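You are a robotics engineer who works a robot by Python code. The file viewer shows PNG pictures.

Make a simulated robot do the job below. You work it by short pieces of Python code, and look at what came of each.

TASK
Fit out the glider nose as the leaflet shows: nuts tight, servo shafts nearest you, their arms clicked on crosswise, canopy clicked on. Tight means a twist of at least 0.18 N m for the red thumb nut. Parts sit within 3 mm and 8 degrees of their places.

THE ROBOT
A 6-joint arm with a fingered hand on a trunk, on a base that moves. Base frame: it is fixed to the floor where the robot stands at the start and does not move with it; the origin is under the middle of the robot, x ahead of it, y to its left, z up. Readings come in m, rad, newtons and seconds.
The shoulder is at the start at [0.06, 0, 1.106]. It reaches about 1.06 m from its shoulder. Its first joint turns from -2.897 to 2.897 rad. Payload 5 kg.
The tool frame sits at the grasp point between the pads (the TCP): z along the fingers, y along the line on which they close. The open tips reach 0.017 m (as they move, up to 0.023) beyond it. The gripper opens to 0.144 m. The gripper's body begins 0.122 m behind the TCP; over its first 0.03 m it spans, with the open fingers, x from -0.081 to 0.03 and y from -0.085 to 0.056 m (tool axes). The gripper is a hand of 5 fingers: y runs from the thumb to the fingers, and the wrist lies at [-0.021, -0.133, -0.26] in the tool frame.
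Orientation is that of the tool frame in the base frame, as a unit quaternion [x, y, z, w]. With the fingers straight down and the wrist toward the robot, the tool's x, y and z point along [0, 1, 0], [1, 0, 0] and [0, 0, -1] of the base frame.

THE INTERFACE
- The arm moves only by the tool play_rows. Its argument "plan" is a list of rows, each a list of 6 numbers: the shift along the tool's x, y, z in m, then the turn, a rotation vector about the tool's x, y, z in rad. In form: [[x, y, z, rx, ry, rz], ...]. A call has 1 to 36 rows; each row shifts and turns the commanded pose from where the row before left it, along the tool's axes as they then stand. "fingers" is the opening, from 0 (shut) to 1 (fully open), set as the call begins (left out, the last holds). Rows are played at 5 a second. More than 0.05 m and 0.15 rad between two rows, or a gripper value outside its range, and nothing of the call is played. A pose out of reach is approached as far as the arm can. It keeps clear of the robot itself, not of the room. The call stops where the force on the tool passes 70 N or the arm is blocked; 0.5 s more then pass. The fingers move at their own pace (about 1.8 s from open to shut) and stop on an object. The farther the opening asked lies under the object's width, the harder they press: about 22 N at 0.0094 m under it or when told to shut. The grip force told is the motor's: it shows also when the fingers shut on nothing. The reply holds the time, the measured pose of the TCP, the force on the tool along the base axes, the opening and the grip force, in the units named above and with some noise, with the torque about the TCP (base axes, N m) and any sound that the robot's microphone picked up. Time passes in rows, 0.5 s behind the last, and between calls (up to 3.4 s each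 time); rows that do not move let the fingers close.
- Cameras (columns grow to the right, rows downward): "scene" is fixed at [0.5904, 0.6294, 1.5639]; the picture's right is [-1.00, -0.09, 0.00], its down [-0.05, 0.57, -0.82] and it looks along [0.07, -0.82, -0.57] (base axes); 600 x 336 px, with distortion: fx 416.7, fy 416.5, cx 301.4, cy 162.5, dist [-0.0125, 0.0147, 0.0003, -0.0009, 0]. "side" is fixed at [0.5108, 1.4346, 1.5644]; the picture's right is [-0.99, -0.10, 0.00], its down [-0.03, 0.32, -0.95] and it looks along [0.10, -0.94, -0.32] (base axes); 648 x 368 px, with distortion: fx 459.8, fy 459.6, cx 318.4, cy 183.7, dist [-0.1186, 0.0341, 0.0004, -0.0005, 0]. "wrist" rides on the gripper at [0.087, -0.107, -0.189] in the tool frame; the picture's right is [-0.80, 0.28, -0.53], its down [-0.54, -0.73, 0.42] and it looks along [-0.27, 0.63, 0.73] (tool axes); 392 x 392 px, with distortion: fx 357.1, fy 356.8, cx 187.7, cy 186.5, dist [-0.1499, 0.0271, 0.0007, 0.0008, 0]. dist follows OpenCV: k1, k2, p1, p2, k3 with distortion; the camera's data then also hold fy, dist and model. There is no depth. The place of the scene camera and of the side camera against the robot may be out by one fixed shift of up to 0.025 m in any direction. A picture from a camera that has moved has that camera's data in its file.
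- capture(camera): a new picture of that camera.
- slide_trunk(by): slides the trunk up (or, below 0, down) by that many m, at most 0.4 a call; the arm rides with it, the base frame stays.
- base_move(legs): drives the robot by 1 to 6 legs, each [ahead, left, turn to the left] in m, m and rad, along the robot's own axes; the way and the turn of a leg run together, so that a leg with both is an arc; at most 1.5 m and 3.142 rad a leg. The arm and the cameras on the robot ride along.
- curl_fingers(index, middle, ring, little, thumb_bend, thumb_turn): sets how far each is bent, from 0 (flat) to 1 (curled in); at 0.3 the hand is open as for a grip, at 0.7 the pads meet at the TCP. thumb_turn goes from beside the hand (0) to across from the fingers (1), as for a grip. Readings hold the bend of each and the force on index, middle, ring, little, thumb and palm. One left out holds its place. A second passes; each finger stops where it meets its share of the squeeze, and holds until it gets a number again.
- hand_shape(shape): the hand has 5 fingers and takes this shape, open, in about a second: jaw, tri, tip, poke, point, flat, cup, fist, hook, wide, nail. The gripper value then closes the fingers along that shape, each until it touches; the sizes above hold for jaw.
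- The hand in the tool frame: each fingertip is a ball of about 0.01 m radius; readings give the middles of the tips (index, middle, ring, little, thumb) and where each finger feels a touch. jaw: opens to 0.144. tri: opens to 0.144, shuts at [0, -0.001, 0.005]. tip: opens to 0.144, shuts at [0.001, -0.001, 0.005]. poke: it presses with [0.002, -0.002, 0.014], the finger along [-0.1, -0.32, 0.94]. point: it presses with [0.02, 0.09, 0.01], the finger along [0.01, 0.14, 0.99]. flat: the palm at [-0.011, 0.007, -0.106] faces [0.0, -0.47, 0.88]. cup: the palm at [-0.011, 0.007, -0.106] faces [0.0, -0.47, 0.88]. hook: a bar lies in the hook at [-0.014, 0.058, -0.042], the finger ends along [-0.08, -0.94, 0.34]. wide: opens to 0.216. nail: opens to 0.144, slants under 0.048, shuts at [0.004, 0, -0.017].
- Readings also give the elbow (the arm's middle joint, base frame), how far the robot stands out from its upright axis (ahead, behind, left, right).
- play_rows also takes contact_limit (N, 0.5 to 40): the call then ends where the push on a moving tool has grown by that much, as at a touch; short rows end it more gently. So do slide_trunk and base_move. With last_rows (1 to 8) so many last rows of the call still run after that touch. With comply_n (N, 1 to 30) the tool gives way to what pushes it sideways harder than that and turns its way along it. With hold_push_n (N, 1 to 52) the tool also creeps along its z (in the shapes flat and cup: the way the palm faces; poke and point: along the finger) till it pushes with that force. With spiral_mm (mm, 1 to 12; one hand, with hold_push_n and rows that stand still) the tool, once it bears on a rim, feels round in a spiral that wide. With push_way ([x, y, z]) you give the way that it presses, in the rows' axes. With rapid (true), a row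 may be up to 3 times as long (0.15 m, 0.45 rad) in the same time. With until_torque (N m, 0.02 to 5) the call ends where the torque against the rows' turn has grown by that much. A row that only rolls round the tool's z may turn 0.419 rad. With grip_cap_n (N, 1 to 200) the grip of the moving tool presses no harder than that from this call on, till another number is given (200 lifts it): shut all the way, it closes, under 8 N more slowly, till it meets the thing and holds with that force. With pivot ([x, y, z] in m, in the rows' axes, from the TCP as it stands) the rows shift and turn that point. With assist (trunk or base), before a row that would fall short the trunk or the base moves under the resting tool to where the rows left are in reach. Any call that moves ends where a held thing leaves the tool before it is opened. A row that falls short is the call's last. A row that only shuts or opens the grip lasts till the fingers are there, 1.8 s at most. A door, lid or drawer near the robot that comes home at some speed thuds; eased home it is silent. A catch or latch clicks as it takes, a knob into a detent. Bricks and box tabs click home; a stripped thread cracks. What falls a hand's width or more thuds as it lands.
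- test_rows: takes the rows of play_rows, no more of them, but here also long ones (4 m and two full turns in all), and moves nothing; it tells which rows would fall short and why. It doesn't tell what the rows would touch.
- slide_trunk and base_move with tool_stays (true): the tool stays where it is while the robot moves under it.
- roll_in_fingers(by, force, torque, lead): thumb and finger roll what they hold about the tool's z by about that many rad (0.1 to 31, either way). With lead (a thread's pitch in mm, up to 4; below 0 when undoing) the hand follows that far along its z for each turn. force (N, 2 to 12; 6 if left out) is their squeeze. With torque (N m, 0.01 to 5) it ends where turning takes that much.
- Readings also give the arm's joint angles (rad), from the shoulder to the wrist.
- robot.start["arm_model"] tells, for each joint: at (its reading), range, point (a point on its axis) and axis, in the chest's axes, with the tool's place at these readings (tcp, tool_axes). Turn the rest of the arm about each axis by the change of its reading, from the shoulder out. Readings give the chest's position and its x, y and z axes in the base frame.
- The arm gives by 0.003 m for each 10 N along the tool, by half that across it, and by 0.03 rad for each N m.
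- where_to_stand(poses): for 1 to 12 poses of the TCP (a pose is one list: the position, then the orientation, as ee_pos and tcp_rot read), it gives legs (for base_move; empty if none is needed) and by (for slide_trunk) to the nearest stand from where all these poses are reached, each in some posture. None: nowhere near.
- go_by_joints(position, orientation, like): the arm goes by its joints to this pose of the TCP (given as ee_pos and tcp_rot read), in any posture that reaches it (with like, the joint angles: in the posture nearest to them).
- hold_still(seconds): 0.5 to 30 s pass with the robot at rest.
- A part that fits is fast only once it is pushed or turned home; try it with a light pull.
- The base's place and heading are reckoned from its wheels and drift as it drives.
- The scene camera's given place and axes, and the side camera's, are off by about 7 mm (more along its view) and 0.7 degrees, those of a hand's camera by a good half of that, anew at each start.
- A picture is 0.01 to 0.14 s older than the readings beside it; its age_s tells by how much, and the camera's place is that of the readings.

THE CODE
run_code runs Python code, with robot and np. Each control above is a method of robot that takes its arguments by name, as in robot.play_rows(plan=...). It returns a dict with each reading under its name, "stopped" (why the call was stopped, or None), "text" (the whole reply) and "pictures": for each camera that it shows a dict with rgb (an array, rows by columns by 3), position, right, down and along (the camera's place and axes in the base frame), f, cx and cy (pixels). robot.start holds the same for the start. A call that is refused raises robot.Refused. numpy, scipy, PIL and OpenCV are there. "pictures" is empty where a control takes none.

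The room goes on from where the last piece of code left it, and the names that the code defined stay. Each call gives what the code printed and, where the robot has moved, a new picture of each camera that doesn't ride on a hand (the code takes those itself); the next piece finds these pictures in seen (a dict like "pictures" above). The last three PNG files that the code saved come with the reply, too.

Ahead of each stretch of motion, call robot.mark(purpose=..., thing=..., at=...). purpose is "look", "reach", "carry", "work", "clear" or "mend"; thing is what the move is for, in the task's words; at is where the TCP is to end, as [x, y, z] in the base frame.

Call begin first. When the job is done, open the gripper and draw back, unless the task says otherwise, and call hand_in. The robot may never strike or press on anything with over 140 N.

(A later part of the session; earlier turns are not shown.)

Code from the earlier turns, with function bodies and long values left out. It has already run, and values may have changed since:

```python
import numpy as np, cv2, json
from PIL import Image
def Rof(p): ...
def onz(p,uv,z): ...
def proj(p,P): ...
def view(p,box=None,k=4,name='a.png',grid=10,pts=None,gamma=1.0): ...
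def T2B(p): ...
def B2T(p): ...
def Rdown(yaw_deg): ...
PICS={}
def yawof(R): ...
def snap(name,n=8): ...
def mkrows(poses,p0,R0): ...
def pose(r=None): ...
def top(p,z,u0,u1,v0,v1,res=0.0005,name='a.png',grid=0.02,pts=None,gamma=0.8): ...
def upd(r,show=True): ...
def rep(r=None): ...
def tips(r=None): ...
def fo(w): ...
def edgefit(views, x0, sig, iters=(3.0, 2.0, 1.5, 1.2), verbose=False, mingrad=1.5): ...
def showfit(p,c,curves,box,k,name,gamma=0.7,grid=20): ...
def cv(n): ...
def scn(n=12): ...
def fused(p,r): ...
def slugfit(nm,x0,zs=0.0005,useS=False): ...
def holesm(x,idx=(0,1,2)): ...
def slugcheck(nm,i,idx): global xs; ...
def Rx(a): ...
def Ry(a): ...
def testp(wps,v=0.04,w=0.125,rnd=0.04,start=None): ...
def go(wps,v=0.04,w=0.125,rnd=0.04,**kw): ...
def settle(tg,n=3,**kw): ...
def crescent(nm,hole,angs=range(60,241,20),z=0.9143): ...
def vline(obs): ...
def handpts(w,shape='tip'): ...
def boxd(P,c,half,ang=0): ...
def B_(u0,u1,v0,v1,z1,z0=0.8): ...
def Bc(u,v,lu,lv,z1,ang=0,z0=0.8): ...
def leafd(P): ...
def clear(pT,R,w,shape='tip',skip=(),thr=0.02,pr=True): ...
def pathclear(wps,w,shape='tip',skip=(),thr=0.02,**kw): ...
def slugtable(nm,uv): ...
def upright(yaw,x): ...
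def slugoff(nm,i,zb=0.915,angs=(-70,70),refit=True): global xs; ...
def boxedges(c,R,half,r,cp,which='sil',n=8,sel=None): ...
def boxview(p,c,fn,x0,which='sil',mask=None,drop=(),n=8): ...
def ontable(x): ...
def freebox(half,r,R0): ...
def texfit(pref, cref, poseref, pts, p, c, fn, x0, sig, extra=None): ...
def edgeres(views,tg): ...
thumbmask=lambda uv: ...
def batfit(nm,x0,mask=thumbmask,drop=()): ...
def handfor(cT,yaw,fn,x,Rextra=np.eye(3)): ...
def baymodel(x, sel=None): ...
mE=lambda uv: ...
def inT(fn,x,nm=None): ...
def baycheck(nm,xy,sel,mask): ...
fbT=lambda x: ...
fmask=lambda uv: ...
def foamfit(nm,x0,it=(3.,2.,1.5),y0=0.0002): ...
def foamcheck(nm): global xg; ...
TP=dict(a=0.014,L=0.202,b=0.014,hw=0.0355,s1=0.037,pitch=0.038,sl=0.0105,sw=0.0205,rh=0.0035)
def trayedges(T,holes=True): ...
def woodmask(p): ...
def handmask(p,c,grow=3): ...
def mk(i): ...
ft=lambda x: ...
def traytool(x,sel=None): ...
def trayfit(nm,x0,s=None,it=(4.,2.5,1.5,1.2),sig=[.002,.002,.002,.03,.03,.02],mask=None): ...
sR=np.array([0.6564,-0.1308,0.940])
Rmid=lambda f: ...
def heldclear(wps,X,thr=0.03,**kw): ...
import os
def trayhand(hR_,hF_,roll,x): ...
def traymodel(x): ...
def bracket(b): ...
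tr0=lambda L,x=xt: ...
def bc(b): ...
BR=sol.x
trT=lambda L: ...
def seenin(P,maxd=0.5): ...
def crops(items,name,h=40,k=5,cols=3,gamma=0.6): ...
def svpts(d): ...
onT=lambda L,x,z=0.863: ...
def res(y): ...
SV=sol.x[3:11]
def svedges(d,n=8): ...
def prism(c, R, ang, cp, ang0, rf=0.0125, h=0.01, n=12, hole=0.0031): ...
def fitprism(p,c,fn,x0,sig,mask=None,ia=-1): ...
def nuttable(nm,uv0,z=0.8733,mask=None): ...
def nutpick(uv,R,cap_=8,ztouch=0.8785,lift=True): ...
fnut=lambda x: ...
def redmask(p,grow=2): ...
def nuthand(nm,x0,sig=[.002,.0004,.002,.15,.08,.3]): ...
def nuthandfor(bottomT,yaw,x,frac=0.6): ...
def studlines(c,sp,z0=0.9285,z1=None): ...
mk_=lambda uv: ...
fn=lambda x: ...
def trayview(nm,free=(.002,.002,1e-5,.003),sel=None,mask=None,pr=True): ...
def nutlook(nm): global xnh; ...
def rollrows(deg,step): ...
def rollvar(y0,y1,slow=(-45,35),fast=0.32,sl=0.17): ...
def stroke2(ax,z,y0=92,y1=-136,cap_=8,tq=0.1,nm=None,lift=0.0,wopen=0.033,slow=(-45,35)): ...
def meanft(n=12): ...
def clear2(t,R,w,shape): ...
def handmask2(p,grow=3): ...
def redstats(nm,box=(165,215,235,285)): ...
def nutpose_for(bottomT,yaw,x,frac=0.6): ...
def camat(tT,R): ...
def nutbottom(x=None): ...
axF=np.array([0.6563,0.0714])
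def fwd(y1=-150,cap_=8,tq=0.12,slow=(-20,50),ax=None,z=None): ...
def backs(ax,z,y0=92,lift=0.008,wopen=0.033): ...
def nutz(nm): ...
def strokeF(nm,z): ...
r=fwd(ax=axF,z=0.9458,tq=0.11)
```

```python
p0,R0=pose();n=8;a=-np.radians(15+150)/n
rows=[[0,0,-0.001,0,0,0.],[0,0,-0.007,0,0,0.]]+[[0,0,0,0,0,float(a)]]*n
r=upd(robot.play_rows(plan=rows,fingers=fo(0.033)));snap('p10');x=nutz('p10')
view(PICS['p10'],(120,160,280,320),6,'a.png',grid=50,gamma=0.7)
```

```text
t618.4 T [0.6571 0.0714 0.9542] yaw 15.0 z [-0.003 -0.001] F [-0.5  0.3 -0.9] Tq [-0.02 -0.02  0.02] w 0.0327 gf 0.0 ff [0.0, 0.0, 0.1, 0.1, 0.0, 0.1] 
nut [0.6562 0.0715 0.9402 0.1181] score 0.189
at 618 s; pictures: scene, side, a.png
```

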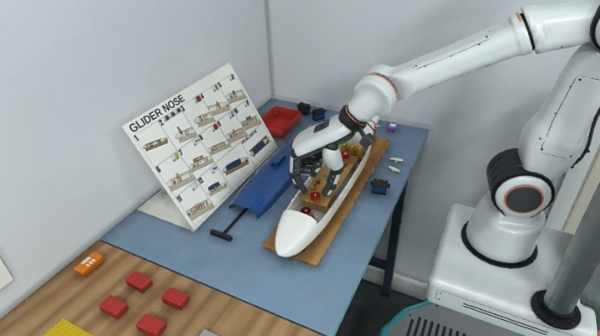

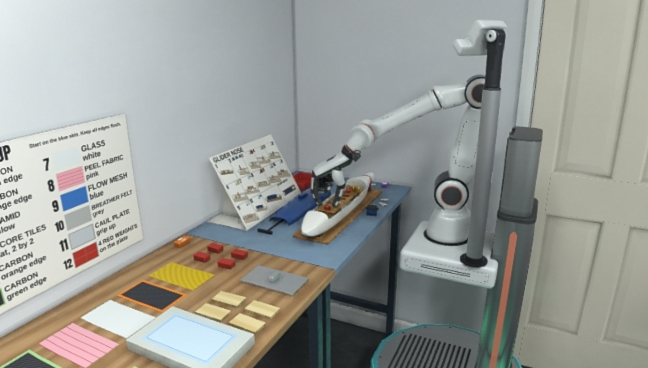

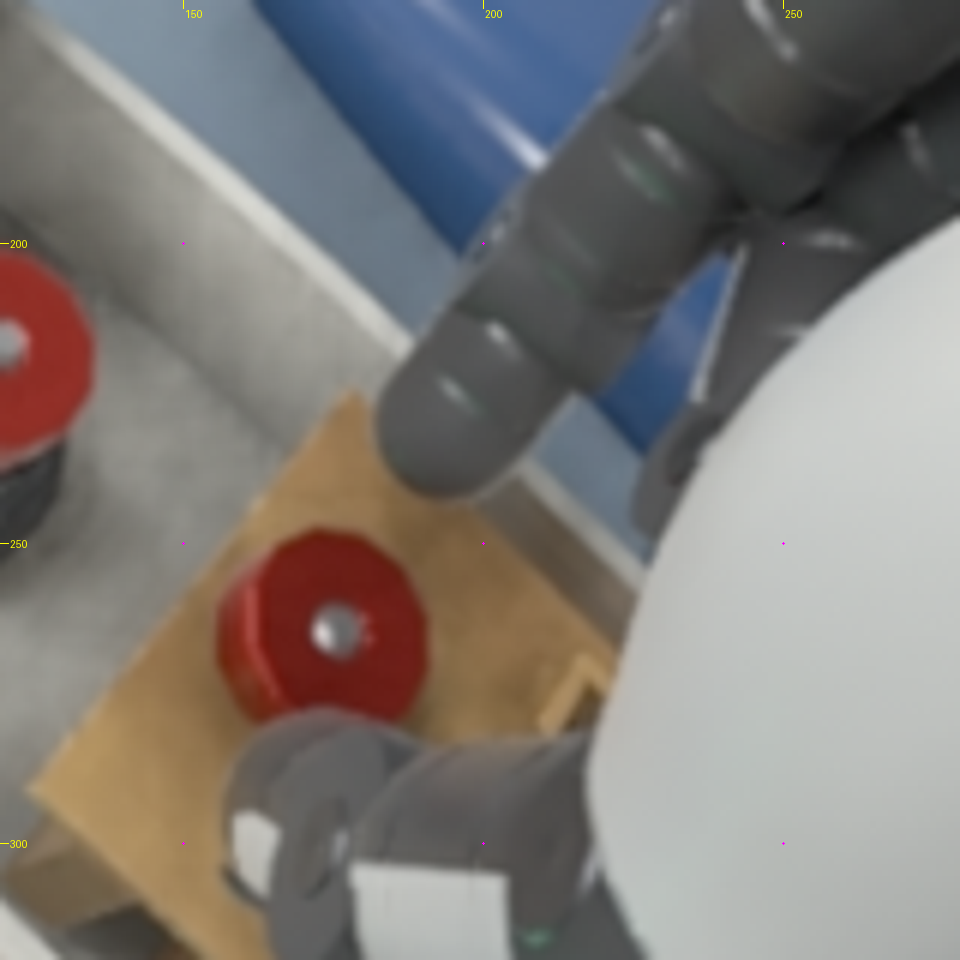

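```python
p0,R0=pose()
ps=[(T2B([*axF,0.950]),Rdown(11)),(T2B([*axF,0.947]),Rdown(7))]+[(T2B([*axF,z]),Rdown(7)) for z in (0.9455,0.944,0.943,0.942)]
r=upd(robot.play_rows(plan=mkrows(ps,p0,R0),contact_limit=2.5));tips()
r=upd(robot.play_rows(plan=[[0.]*6]*4,fingers=0.0,grip_cap_n=22));snap('p11')
r=upd(robot.play_rows(plan=[[0,0,0,0,0,0.04]]*24,until_torque=0.25));snap('p12')
crops([(n,[*axF,0.941]) for n in ('p10','p11','p12') if n in PICS],'a.png',h=28,k=6,cols=3,gamma=0.7)
```

```text
t620.0 T [0.656  0.0718 0.9451] yaw 6.7 z [-0.002  0.004] F [-0.  -0.2  0.7] Tq [ 0.   -0.03 -0.02] w 0.0341 gf 0.0 ff [0.2, 0.0, 0.1, 0.1, 0.0, 0.0] STOP:stopped in row 5: the force on the tool changed by as much as was asked; the commanded pose now lies on the row's line, as far along as the tool got
    ["stopped in row 5: the force on the tool changed by as much as was asked; the commanded pose now lies on the row's line, as far along as the tool got"]
tips [0.0, 0.0274, 0.006] [-0.0007, -0.0272, 0.0039] mid [-0.0114, -0.0058, -0.067]
t621.9 T [0.6564 0.0713 0.9453] yaw 6.6 z [-0.005  0.003] F [ 2.1 -1.8  1.7] Tq [-0.04  0.03 -0.11] w 0.0224 gf 22.1 ff [18.8, 0.0, 0.0, 0.0, 16.6, 0.0] 
    ['mean force: [0.83, -0.75, 0.9]', 'touch: [[0.0019, 0.0135, 0.006], -, -, -, [-0.0001, -0.0117, 0.0071]]']
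t629.0 T [0.6603 0.0712 0.9515] yaw -47.6 z [0.012 0.002] F [ 9.2  2.6 10.5] Tq [-0.06 -0.21  0.15] w 0.0149 gf 22.4 ff [31.0, 0.0, 0.0, 0.1, 15.5, 0.0] 
    ['touch: [[0.0012, 0.0093, 0.0133], -, -, -, [-0.0064, -0.0146, 0.0138]]']
at 629 s; pictures: scene, side, a.png
```

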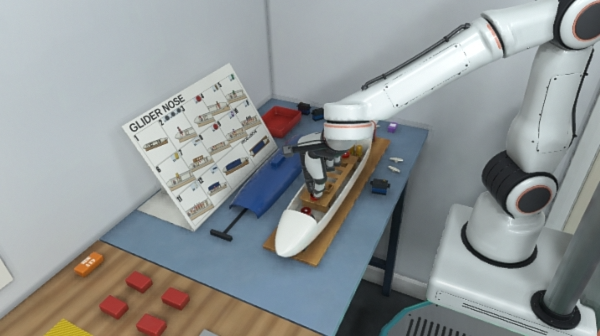

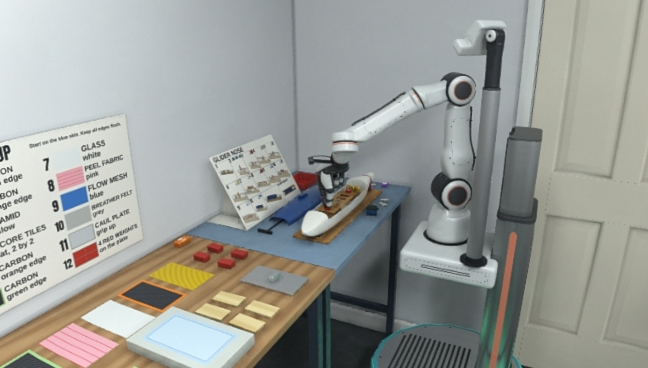

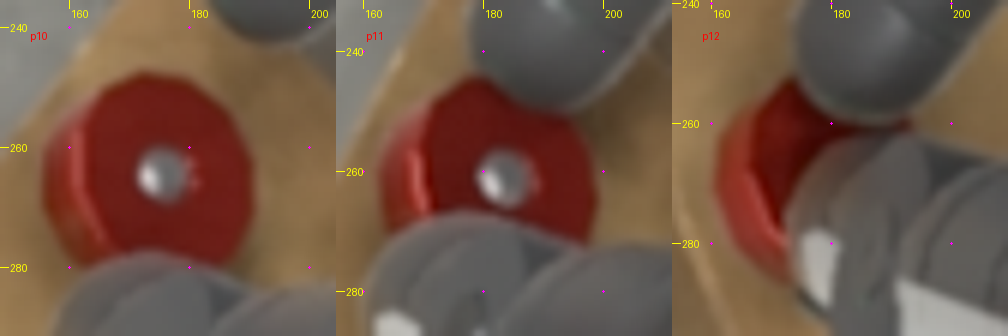

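```python
n=3;a=-np.radians(62)/n
rows=[[0,0,-0.002,0,0,0.],[0,0,-0.004,0,0,0.]]+[[0,0,0,0,0,float(a)]]*n
r=upd(robot.play_rows(plan=rows,fingers=fo(0.033)));snap('p13');x=nutz('p13');print(np.degrees(x[3]))
crops([(n,[*axF,0.941]) for n in ('p10','p13')],'a.png',h=28,k=9,cols=2,gamma=0.7)
for n in ('j8o','j8','j9','p11','p12'):
    r_=PICS[n]['r'];print(n,r_['ee_pos'],r_['ft_force'],r_['finger forces'],r_.get('touch'),r_['fingertips'][0],r_['fingertips'][4])
```

```text
t631.0 T [0.6562 0.0711 0.9516] yaw 14.0 z [-0.001 -0.002] F [-0.7 -0.1 -0.6] Tq [-0.    0.03  0.  ] w 0.0351 gf 0.1 ff [0.1, 0.0, 0.0, 0.0, 0.0, 0.0] 
nut [0.656  0.0711 0.9398 0.4817] score 0.168
27.59780214499211
j8o [0.5685, -0.3486, 0.941] [-0.4, 0.4, 0.3] [0.0, 0.0, 0.0, 0.1, 0.2, 0.0] None [-0.0006, 0.0263, 0.0047] [0.0001, -0.0277, 0.0041]
j8 [0.5682, -0.3523, 0.9436] [-1.5, 0.3, 3.2] [20.1, 0.0, 0.0, 0.0, 20.4, 0.0] [[0.0028, 0.0118, 0.0058], None, None, None, [0.0001, -0.0144, 0.0056]] [0.0029, 0.0188, 0.0058] [0.0009, -0.0212, 0.002]
j9 [0.5691, -0.3525, 0.9451] [0.5, 2.7, 6.0] [19.6, 0.0, 0.1, 0.0, 22.4, 0.0] [[0.0003, 0.0114, 0.0058], None, None, None, [0.0018, -0.013, 0.0069]] [0.0003, 0.0185, 0.0049] [-0.0002, -0.0215, 0.0041]
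p11 [0.6397, -0.1631, 0.9447] [1.3, -2.4, 1.7] [18.8, 0.0, 0.0, 0.0, 16.6, 0.0] [[0.0019, 0.0135, 0.006], None, None, None, [-0.0001, -0.0117, 0.0071]] [0.0017, 0.019, 0.0051] [0.0012, -0.0185, 0.0029]
p12 [0.6437, -0.1652, 0.9503] [9.5, -0.8, 10.5] [31.0, 0.0, 0.0, 0.1, 15.5, 0.0] [[0.0012, 0.0093, 0.0133], None, None, None, [-0.0064, -0.0146, 0.0138]] [0.0031, 0.0105, 0.0025] [-0.0059, -0.0125, 0.0005]
at 631 s; pictures: scene, side, a.png
```

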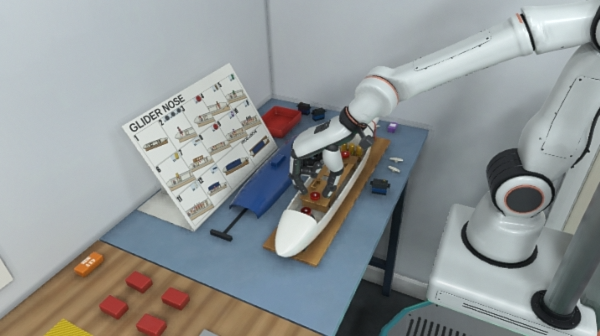

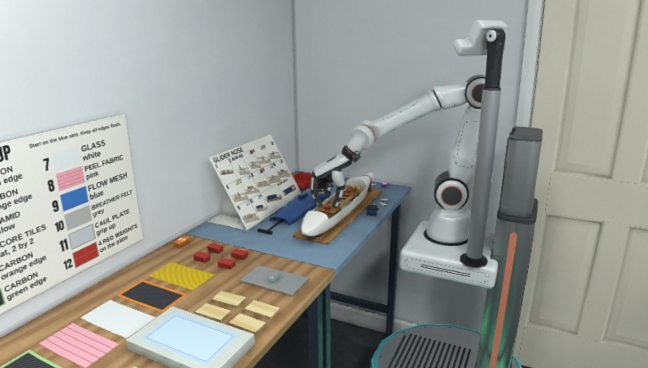

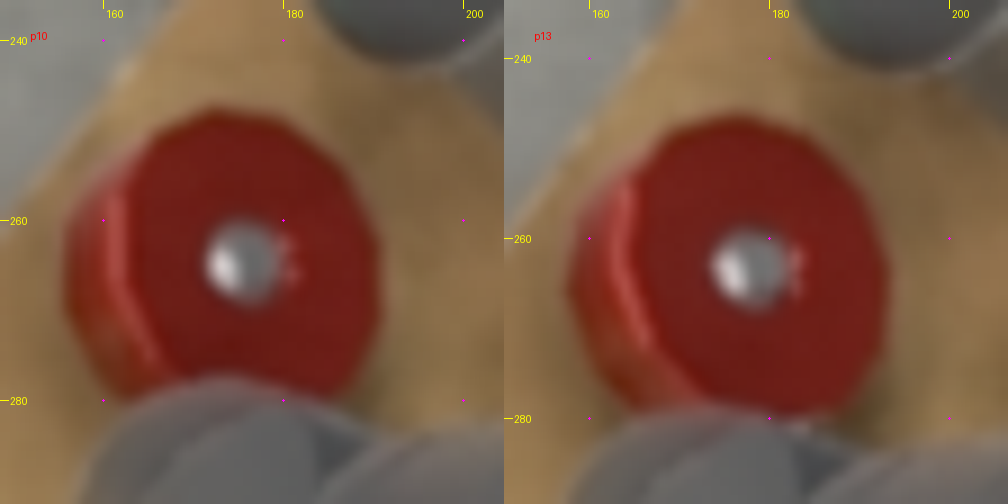

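```python
p0,R0=pose();axF=np.array([0.6561,0.0712])
ps=[(T2B([*axF,0.949]),Rdown(21)),(T2B([*axF,0.946]),Rdown(27.6))]+[(T2B([*axF,z]),Rdown(27.6)) for z in (0.9445,0.943,0.942,0.941,0.940,0.939)]
r=upd(robot.play_rows(plan=mkrows(ps,p0,R0),contact_limit=5));tips()
r=upd(robot.play_rows(plan=[[0.]*6]*4,fingers=0.0,grip_cap_n=22));tips();snap('p14')
```

```text
t632.8 T [0.6569 0.072  0.9453] yaw 27.6 z [-0.002  0.005] F [0.1 0.1 2.1] Tq [-0.01  0.03  0.02] w 0.0352 gf 0.0 ff [0.0, 0.0, 0.1, 0.0, 1.5, 0.0] STOP:stopped in row 6: the force on the tool changed by as much as was asked; the commanded pose now lies on the row's line, as far along as the tool got
    ['touch: [-, -, -, -, [0.005, -0.0322, 0.0184]]', "stopped in row 6: the force on the tool changed by as much as was asked; the commanded pose now lies on the row's line, as far along as the tool got"]
tips [0.0013, 0.0269, 0.0057] [-0.0001, -0.0278, 0.0042] mid [-0.0119, -0.006, -0.067]
t634.9 T [0.656  0.0715 0.9448] yaw 27.5 z [-0.001  0.005] F [-2.2 -1.2  2.4] Tq [-0.04  0.02  0.06] w 0.02 gf 21.8 ff [19.4, 0.0, 0.1, 0.0, 21.0, 0.1] 
    ['mean force: [-1.03, 0.04, 2.05]', 'touch: [[0.0002, 0.0123, 0.0057], -, -, -, [0.0006, -0.0126, 0.0062]]']
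tips [0.0012, 0.0191, 0.0052] [-0.0003, -0.02, 0.0043] mid [-0.0119, -0.0048, -0.0817]
at 635 s; pictures: scene, side
```

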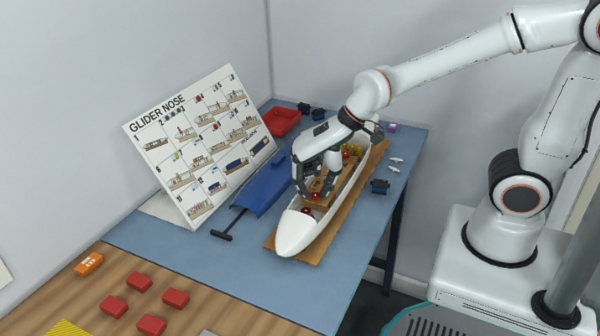

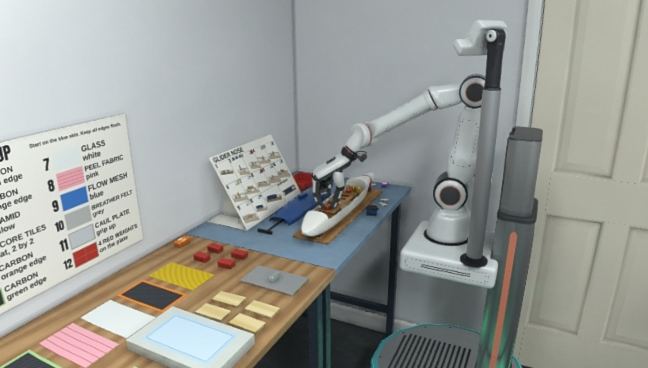

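```python
for i in range(6):
    r=upd(robot.play_rows(plan=[[0,0,0.0002,0,0,0.04]]*5,until_torque=0.27));tips()
    if r['stopped'] or r['ft_torque'][2]>0.235 or B2T(pose()[0])[2]>0.948: break
snap('p15');crops([(n,[*axF,0.941]) for n in ('p14','p15')],'a.png',h=28,k=9,cols=2,gamma=0.7)
```

```text
t636.3 T [0.6558 0.073  0.9458] yaw 16.4 z [-0.002  0.009] F [-1.   5.   1.9] Tq [0.01 0.03 0.21] w 0.0198 gf 21.9 ff [22.8, 0.1, 0.0, 0.1, 20.6, 0.0] 
    ['touch: [[-0.0006, 0.0129, 0.0065], -, -, -, [-0.0011, -0.0122, 0.0063]]']
tips [0.0012, 0.0191, 0.0052] [-0.0029, -0.0203, 0.0048] mid [-0.0121, -0.0036, -0.0828]
t637.7 T [0.6567 0.0729 0.9448] yaw 5.2 z [0.    0.006] F [-1.9  3.3  5. ] Tq [0.04 0.01 0.29] w 0.0209 gf 22.1 ff [23.6, 0.1, 0.1, 0.0, 24.2, 0.0] 
    ['touch: [[-0.0008, 0.013, 0.0061], -, -, -, [-0.001, -0.0131, 0.006]]']
tips [0.0012, 0.0191, 0.0052] [-0.0029, -0.0203, 0.0048] mid [-0.0121, -0.0036, -0.0828]
at 638 s; pictures: scene, side, a.png
```

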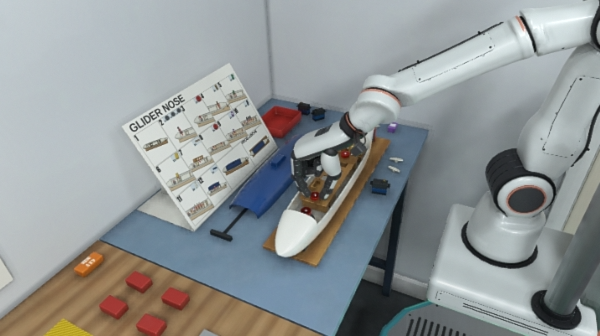

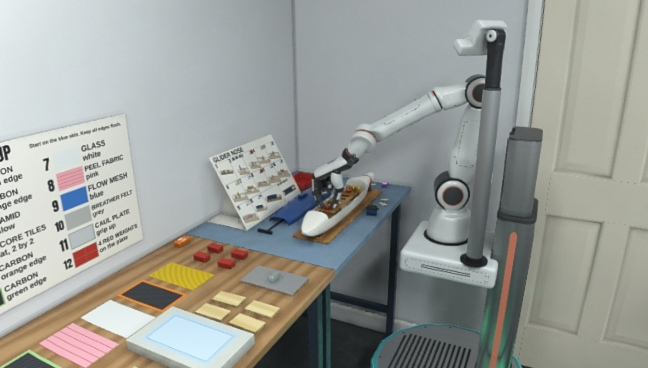

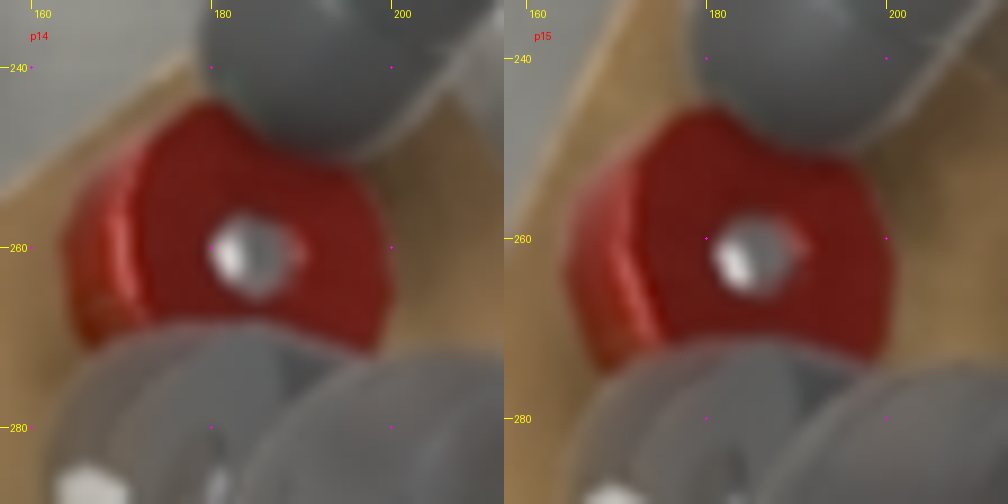

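```python
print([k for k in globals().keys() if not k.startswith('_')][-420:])
def seenin_all(P,names=None):
    out=[]
    for n in (names or PICS):
        try: c=cv(n)
        except Exception as e: continue
        X=(T2B(P)-c['position'])@Rof(c)
        if X[2]<0.05: continue
        q=proj(c,T2B(P))[0]
        if 10<q[0]<382 and 10<q[1]<382 and abs(X[0]/X[2])<0.75 and abs(X[1]/X[2])<0.75: out.append((n,int(q[0]),int(q[1]),round(X[2],2)))
    return out
print(seenin_all([0.60,-0.43,0.87]))
view(PICS['l1'],None,3,'a.png',grid=None,gamma=1.0);view(PICS['l2'],None,3,'b.png',grid=None,gamma=1.0)
```

```text
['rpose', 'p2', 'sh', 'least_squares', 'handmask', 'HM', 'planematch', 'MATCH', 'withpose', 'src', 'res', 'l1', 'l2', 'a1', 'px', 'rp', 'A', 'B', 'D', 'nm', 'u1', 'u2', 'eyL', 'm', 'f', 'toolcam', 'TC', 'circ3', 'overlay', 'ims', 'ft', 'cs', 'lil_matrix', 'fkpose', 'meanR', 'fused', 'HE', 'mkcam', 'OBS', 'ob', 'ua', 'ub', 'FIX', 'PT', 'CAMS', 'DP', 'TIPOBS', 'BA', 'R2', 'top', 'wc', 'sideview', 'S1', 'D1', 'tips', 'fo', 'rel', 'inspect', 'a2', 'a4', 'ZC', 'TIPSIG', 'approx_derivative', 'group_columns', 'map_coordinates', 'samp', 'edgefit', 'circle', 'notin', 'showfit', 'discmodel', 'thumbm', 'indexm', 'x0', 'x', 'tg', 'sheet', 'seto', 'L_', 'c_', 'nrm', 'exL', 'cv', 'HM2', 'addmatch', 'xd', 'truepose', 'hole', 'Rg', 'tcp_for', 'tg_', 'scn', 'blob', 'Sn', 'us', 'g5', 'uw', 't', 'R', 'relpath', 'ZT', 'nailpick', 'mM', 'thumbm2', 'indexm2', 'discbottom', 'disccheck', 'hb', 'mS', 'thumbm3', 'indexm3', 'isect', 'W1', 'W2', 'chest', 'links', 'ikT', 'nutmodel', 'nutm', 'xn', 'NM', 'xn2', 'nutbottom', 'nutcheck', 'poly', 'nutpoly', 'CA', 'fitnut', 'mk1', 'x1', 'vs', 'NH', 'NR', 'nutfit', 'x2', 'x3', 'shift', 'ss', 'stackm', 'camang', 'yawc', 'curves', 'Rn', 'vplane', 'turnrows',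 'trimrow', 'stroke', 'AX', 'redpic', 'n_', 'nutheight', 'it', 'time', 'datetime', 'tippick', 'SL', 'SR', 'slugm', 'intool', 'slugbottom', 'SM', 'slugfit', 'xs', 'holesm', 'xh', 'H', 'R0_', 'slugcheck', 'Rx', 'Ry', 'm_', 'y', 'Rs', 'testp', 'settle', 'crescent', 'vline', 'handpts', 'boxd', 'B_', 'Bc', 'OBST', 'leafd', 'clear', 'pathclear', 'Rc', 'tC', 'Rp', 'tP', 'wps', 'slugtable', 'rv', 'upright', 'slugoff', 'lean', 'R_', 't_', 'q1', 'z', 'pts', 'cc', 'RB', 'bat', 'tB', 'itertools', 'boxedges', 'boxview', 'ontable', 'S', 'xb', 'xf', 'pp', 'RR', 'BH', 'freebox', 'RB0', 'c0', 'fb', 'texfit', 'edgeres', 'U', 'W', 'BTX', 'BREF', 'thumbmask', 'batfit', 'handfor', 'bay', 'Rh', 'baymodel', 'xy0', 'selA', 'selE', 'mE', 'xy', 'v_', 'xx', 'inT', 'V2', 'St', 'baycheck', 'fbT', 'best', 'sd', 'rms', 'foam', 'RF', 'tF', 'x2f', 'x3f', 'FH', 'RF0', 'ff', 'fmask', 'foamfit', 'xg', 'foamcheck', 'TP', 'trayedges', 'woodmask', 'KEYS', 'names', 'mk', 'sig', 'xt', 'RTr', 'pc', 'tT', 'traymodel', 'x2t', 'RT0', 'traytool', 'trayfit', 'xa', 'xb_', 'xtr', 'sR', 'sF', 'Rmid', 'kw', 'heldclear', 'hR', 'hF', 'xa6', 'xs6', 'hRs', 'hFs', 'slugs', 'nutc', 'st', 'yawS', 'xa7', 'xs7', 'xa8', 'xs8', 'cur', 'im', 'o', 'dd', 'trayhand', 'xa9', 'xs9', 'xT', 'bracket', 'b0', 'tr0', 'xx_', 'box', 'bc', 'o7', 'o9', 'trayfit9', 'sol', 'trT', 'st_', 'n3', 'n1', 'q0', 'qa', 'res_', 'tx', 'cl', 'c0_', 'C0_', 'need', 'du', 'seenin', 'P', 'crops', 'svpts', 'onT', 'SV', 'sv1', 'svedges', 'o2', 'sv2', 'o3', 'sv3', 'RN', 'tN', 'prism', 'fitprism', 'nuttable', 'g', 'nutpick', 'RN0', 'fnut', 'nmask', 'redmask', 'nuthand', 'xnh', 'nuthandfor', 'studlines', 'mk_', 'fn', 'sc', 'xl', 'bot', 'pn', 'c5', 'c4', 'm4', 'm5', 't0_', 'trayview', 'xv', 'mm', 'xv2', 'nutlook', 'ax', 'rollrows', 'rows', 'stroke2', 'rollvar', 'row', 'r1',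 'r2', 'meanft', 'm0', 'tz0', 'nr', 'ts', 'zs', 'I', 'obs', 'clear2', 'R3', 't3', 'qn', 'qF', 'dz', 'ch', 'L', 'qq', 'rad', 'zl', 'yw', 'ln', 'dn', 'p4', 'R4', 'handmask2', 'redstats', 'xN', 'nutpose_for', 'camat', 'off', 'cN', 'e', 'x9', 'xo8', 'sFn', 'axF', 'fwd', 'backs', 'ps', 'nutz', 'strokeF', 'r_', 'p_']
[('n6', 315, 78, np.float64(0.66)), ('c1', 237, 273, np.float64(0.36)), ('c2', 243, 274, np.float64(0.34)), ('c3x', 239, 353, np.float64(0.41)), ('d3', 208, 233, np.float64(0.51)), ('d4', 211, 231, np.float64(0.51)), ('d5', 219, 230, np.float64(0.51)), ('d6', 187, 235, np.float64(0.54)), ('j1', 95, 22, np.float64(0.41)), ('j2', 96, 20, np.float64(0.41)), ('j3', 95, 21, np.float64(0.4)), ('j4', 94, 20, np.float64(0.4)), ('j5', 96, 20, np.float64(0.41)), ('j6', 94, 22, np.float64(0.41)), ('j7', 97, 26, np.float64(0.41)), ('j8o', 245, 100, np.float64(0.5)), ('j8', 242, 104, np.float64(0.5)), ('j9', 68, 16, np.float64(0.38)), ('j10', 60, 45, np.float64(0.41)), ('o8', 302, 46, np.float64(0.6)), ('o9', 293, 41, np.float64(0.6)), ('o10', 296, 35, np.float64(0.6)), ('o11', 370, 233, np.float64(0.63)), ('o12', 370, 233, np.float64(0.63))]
at 638 s; pictures: a.png, b.png
```

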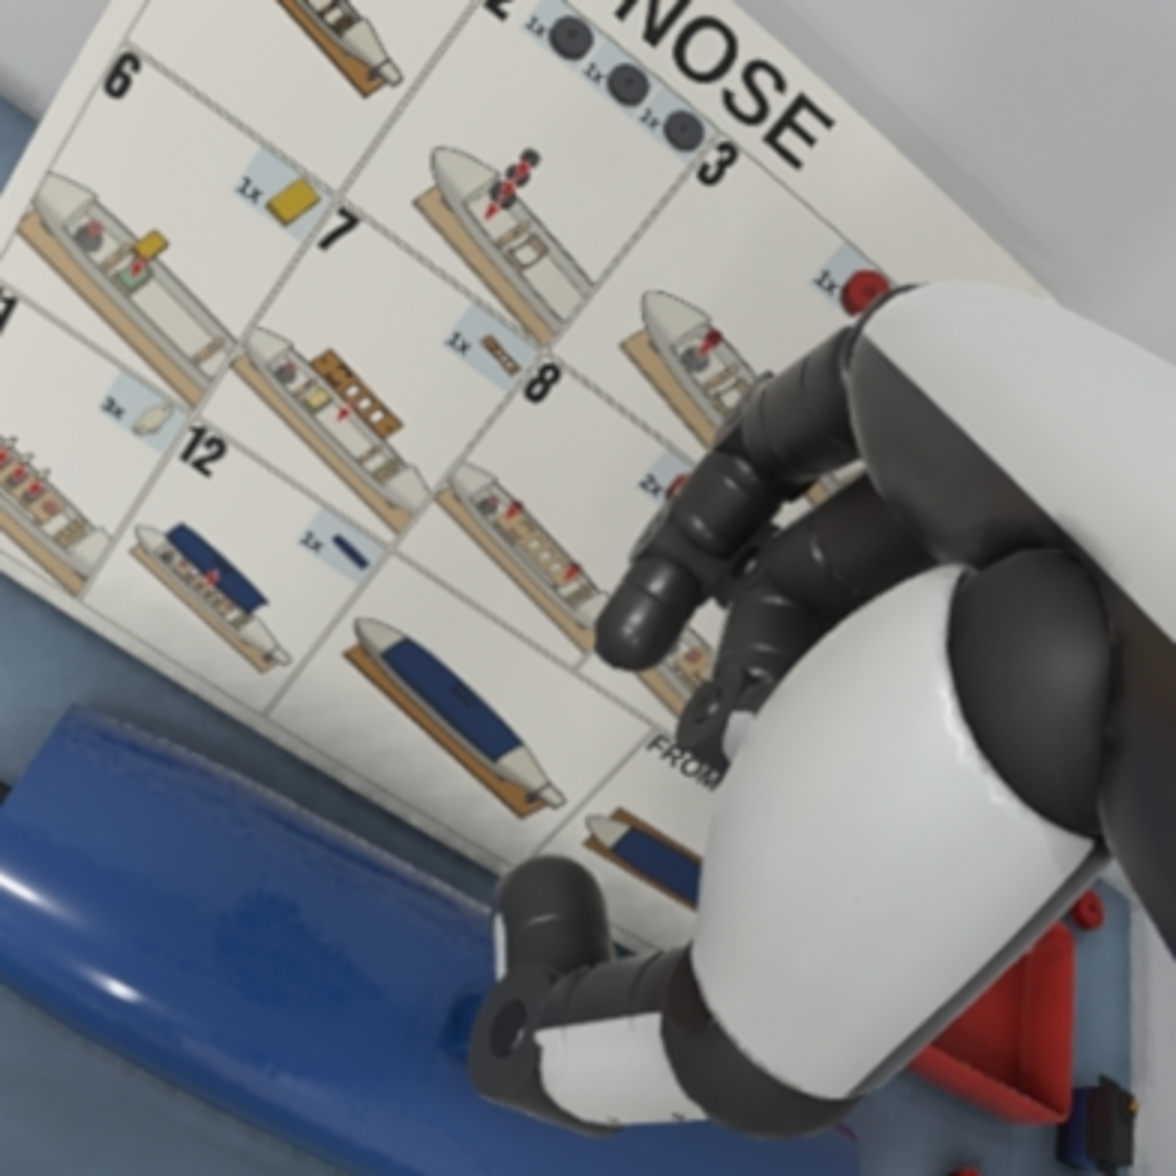

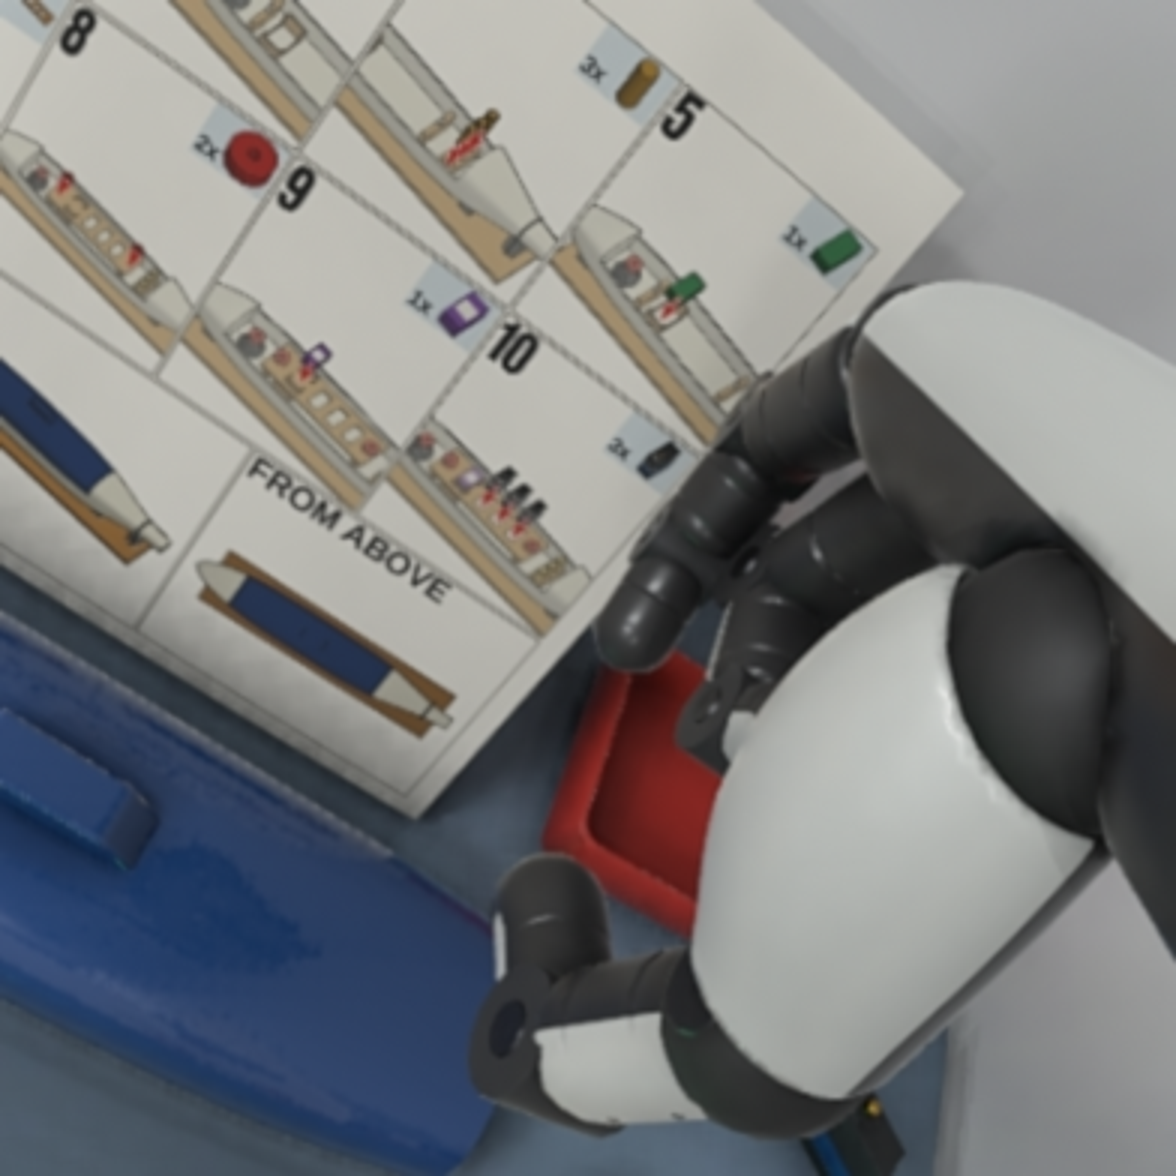

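```python
view(PICS['l2'],(85,80,175,135),11,'a.png',grid=None,gamma=1.0)
crops([(n,[0.60,-0.43,0.87]) for n in ('c1','c2','c3x','d3','d6','j8o','j10','j7','o9')],'b.png',h=36,k=5,cols=3,gamma=0.7)
```

```text
at 638 s; pictures: a.png, b.png
```

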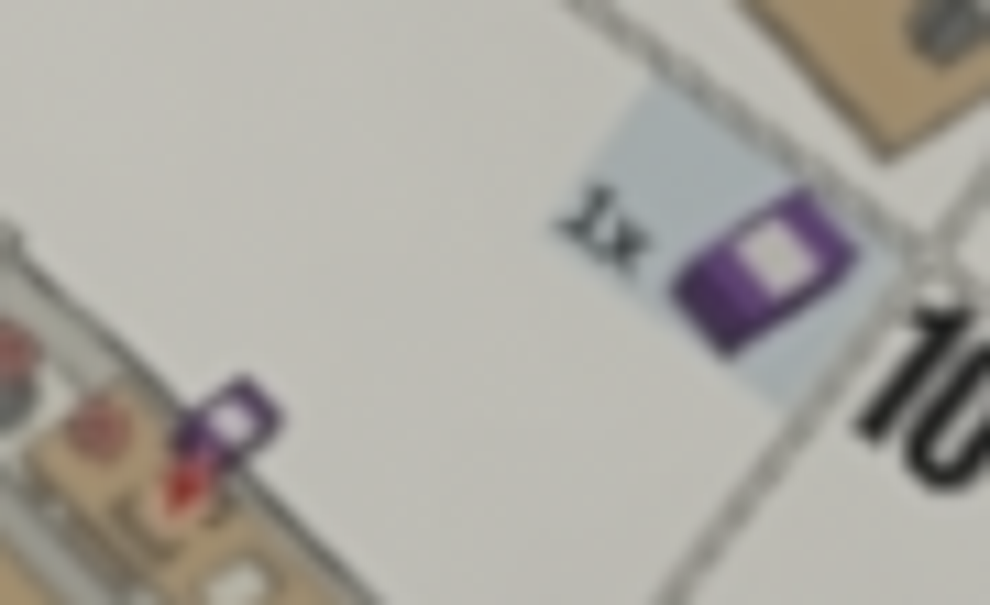

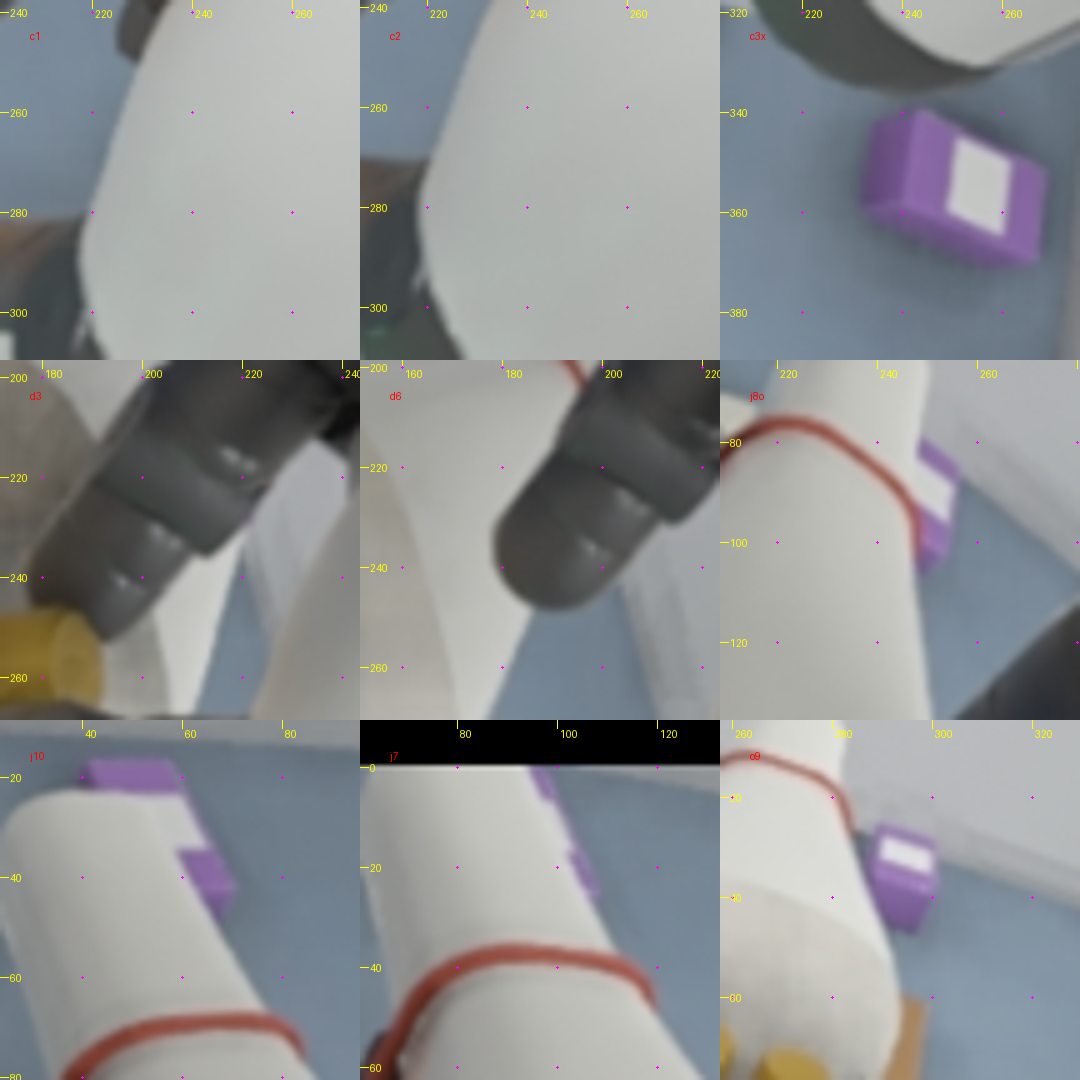

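```python
print(SV,BR,TP)
c=cv('c3x')
for q in [(243.5,339.5),(268.5,351),(267,370),(241,358.5)]: print(B2T(onz(c,q,0.882)))
```

```text
[0.0386 0.0184 0.0366 0.0535 0.0176 0.0265 0.01   0.0438] [0.1571 0.0251 0.0441 0.0028 0.0098 0.008 ] {'a': 0.013895816627568957, 'L': 0.20134887845436017, 'b': 0.013999867298967027, 'hw': 0.03577529536054947, 's1': 0.03666636927649575, 'pitch': 0.03787760515070149, 'sl': 0.010451367371333297, 'sw': 0.020325981729894284, 'rh': 0.0034043391769301512}
[ 0.6129 -0.4223  0.882 ]
[ 0.6149 -0.4638  0.882 ]
[ 0.5916 -0.4653  0.882 ]
[ 0.5901 -0.4234  0.882 ]
at 638 s; pictures: none, as the robot has not moved
```

```python
S=scn(16)
x0=np.array([0.602,-0.4435,np.radians(-88),0.042,0.023,0.018,0.001])
V=[boxview(PICS['c3x'],cv('c3x'),ontable,x0,'vis'),boxview(PICS['o9'],cv('o9'),ontable,x0,'sil'),boxview(S,S,ontable,x0,'sil')]
xr,tg=edgefit(V,x0,[.004,.004,.1,.003,.003,.004,.0003],verbose=True);print(np.degrees(xr[2]))
ims=[]
for (p,c,m,_),nm in zip(V,'abc'):
    q=proj(c,T2B([xr[0],xr[1],0.872]))[0].round().astype(int);h=26
    showfit(p,c,m(xr),(q[0]-h,q[1]-h,q[0]+h,q[1]+h),8,'t_.png');ims.append(np.array(Image.open('t_.png')))
os.remove('t_.png');Image.fromarray(np.hstack(ims)).save('a.png')
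top('c3x',0.865,0.50,0.72,-0.52,-0.30,res=0.00025,name='b.png')
view(S,(350,100,430,190),10,'c.png',grid=20,gamma=0.8)
```

```text
fit [ 0.6029 -0.445  -1.5527  0.0445  0.0221  0.017   0.0011] sd [0.0001 0.0002 0.0064 0.0004 0.0003 0.0003 0.0003] n 127 med px 0.2061249692672844
-88.96487838194355
at 638 s; pictures: a.png, b.png, c.png
```

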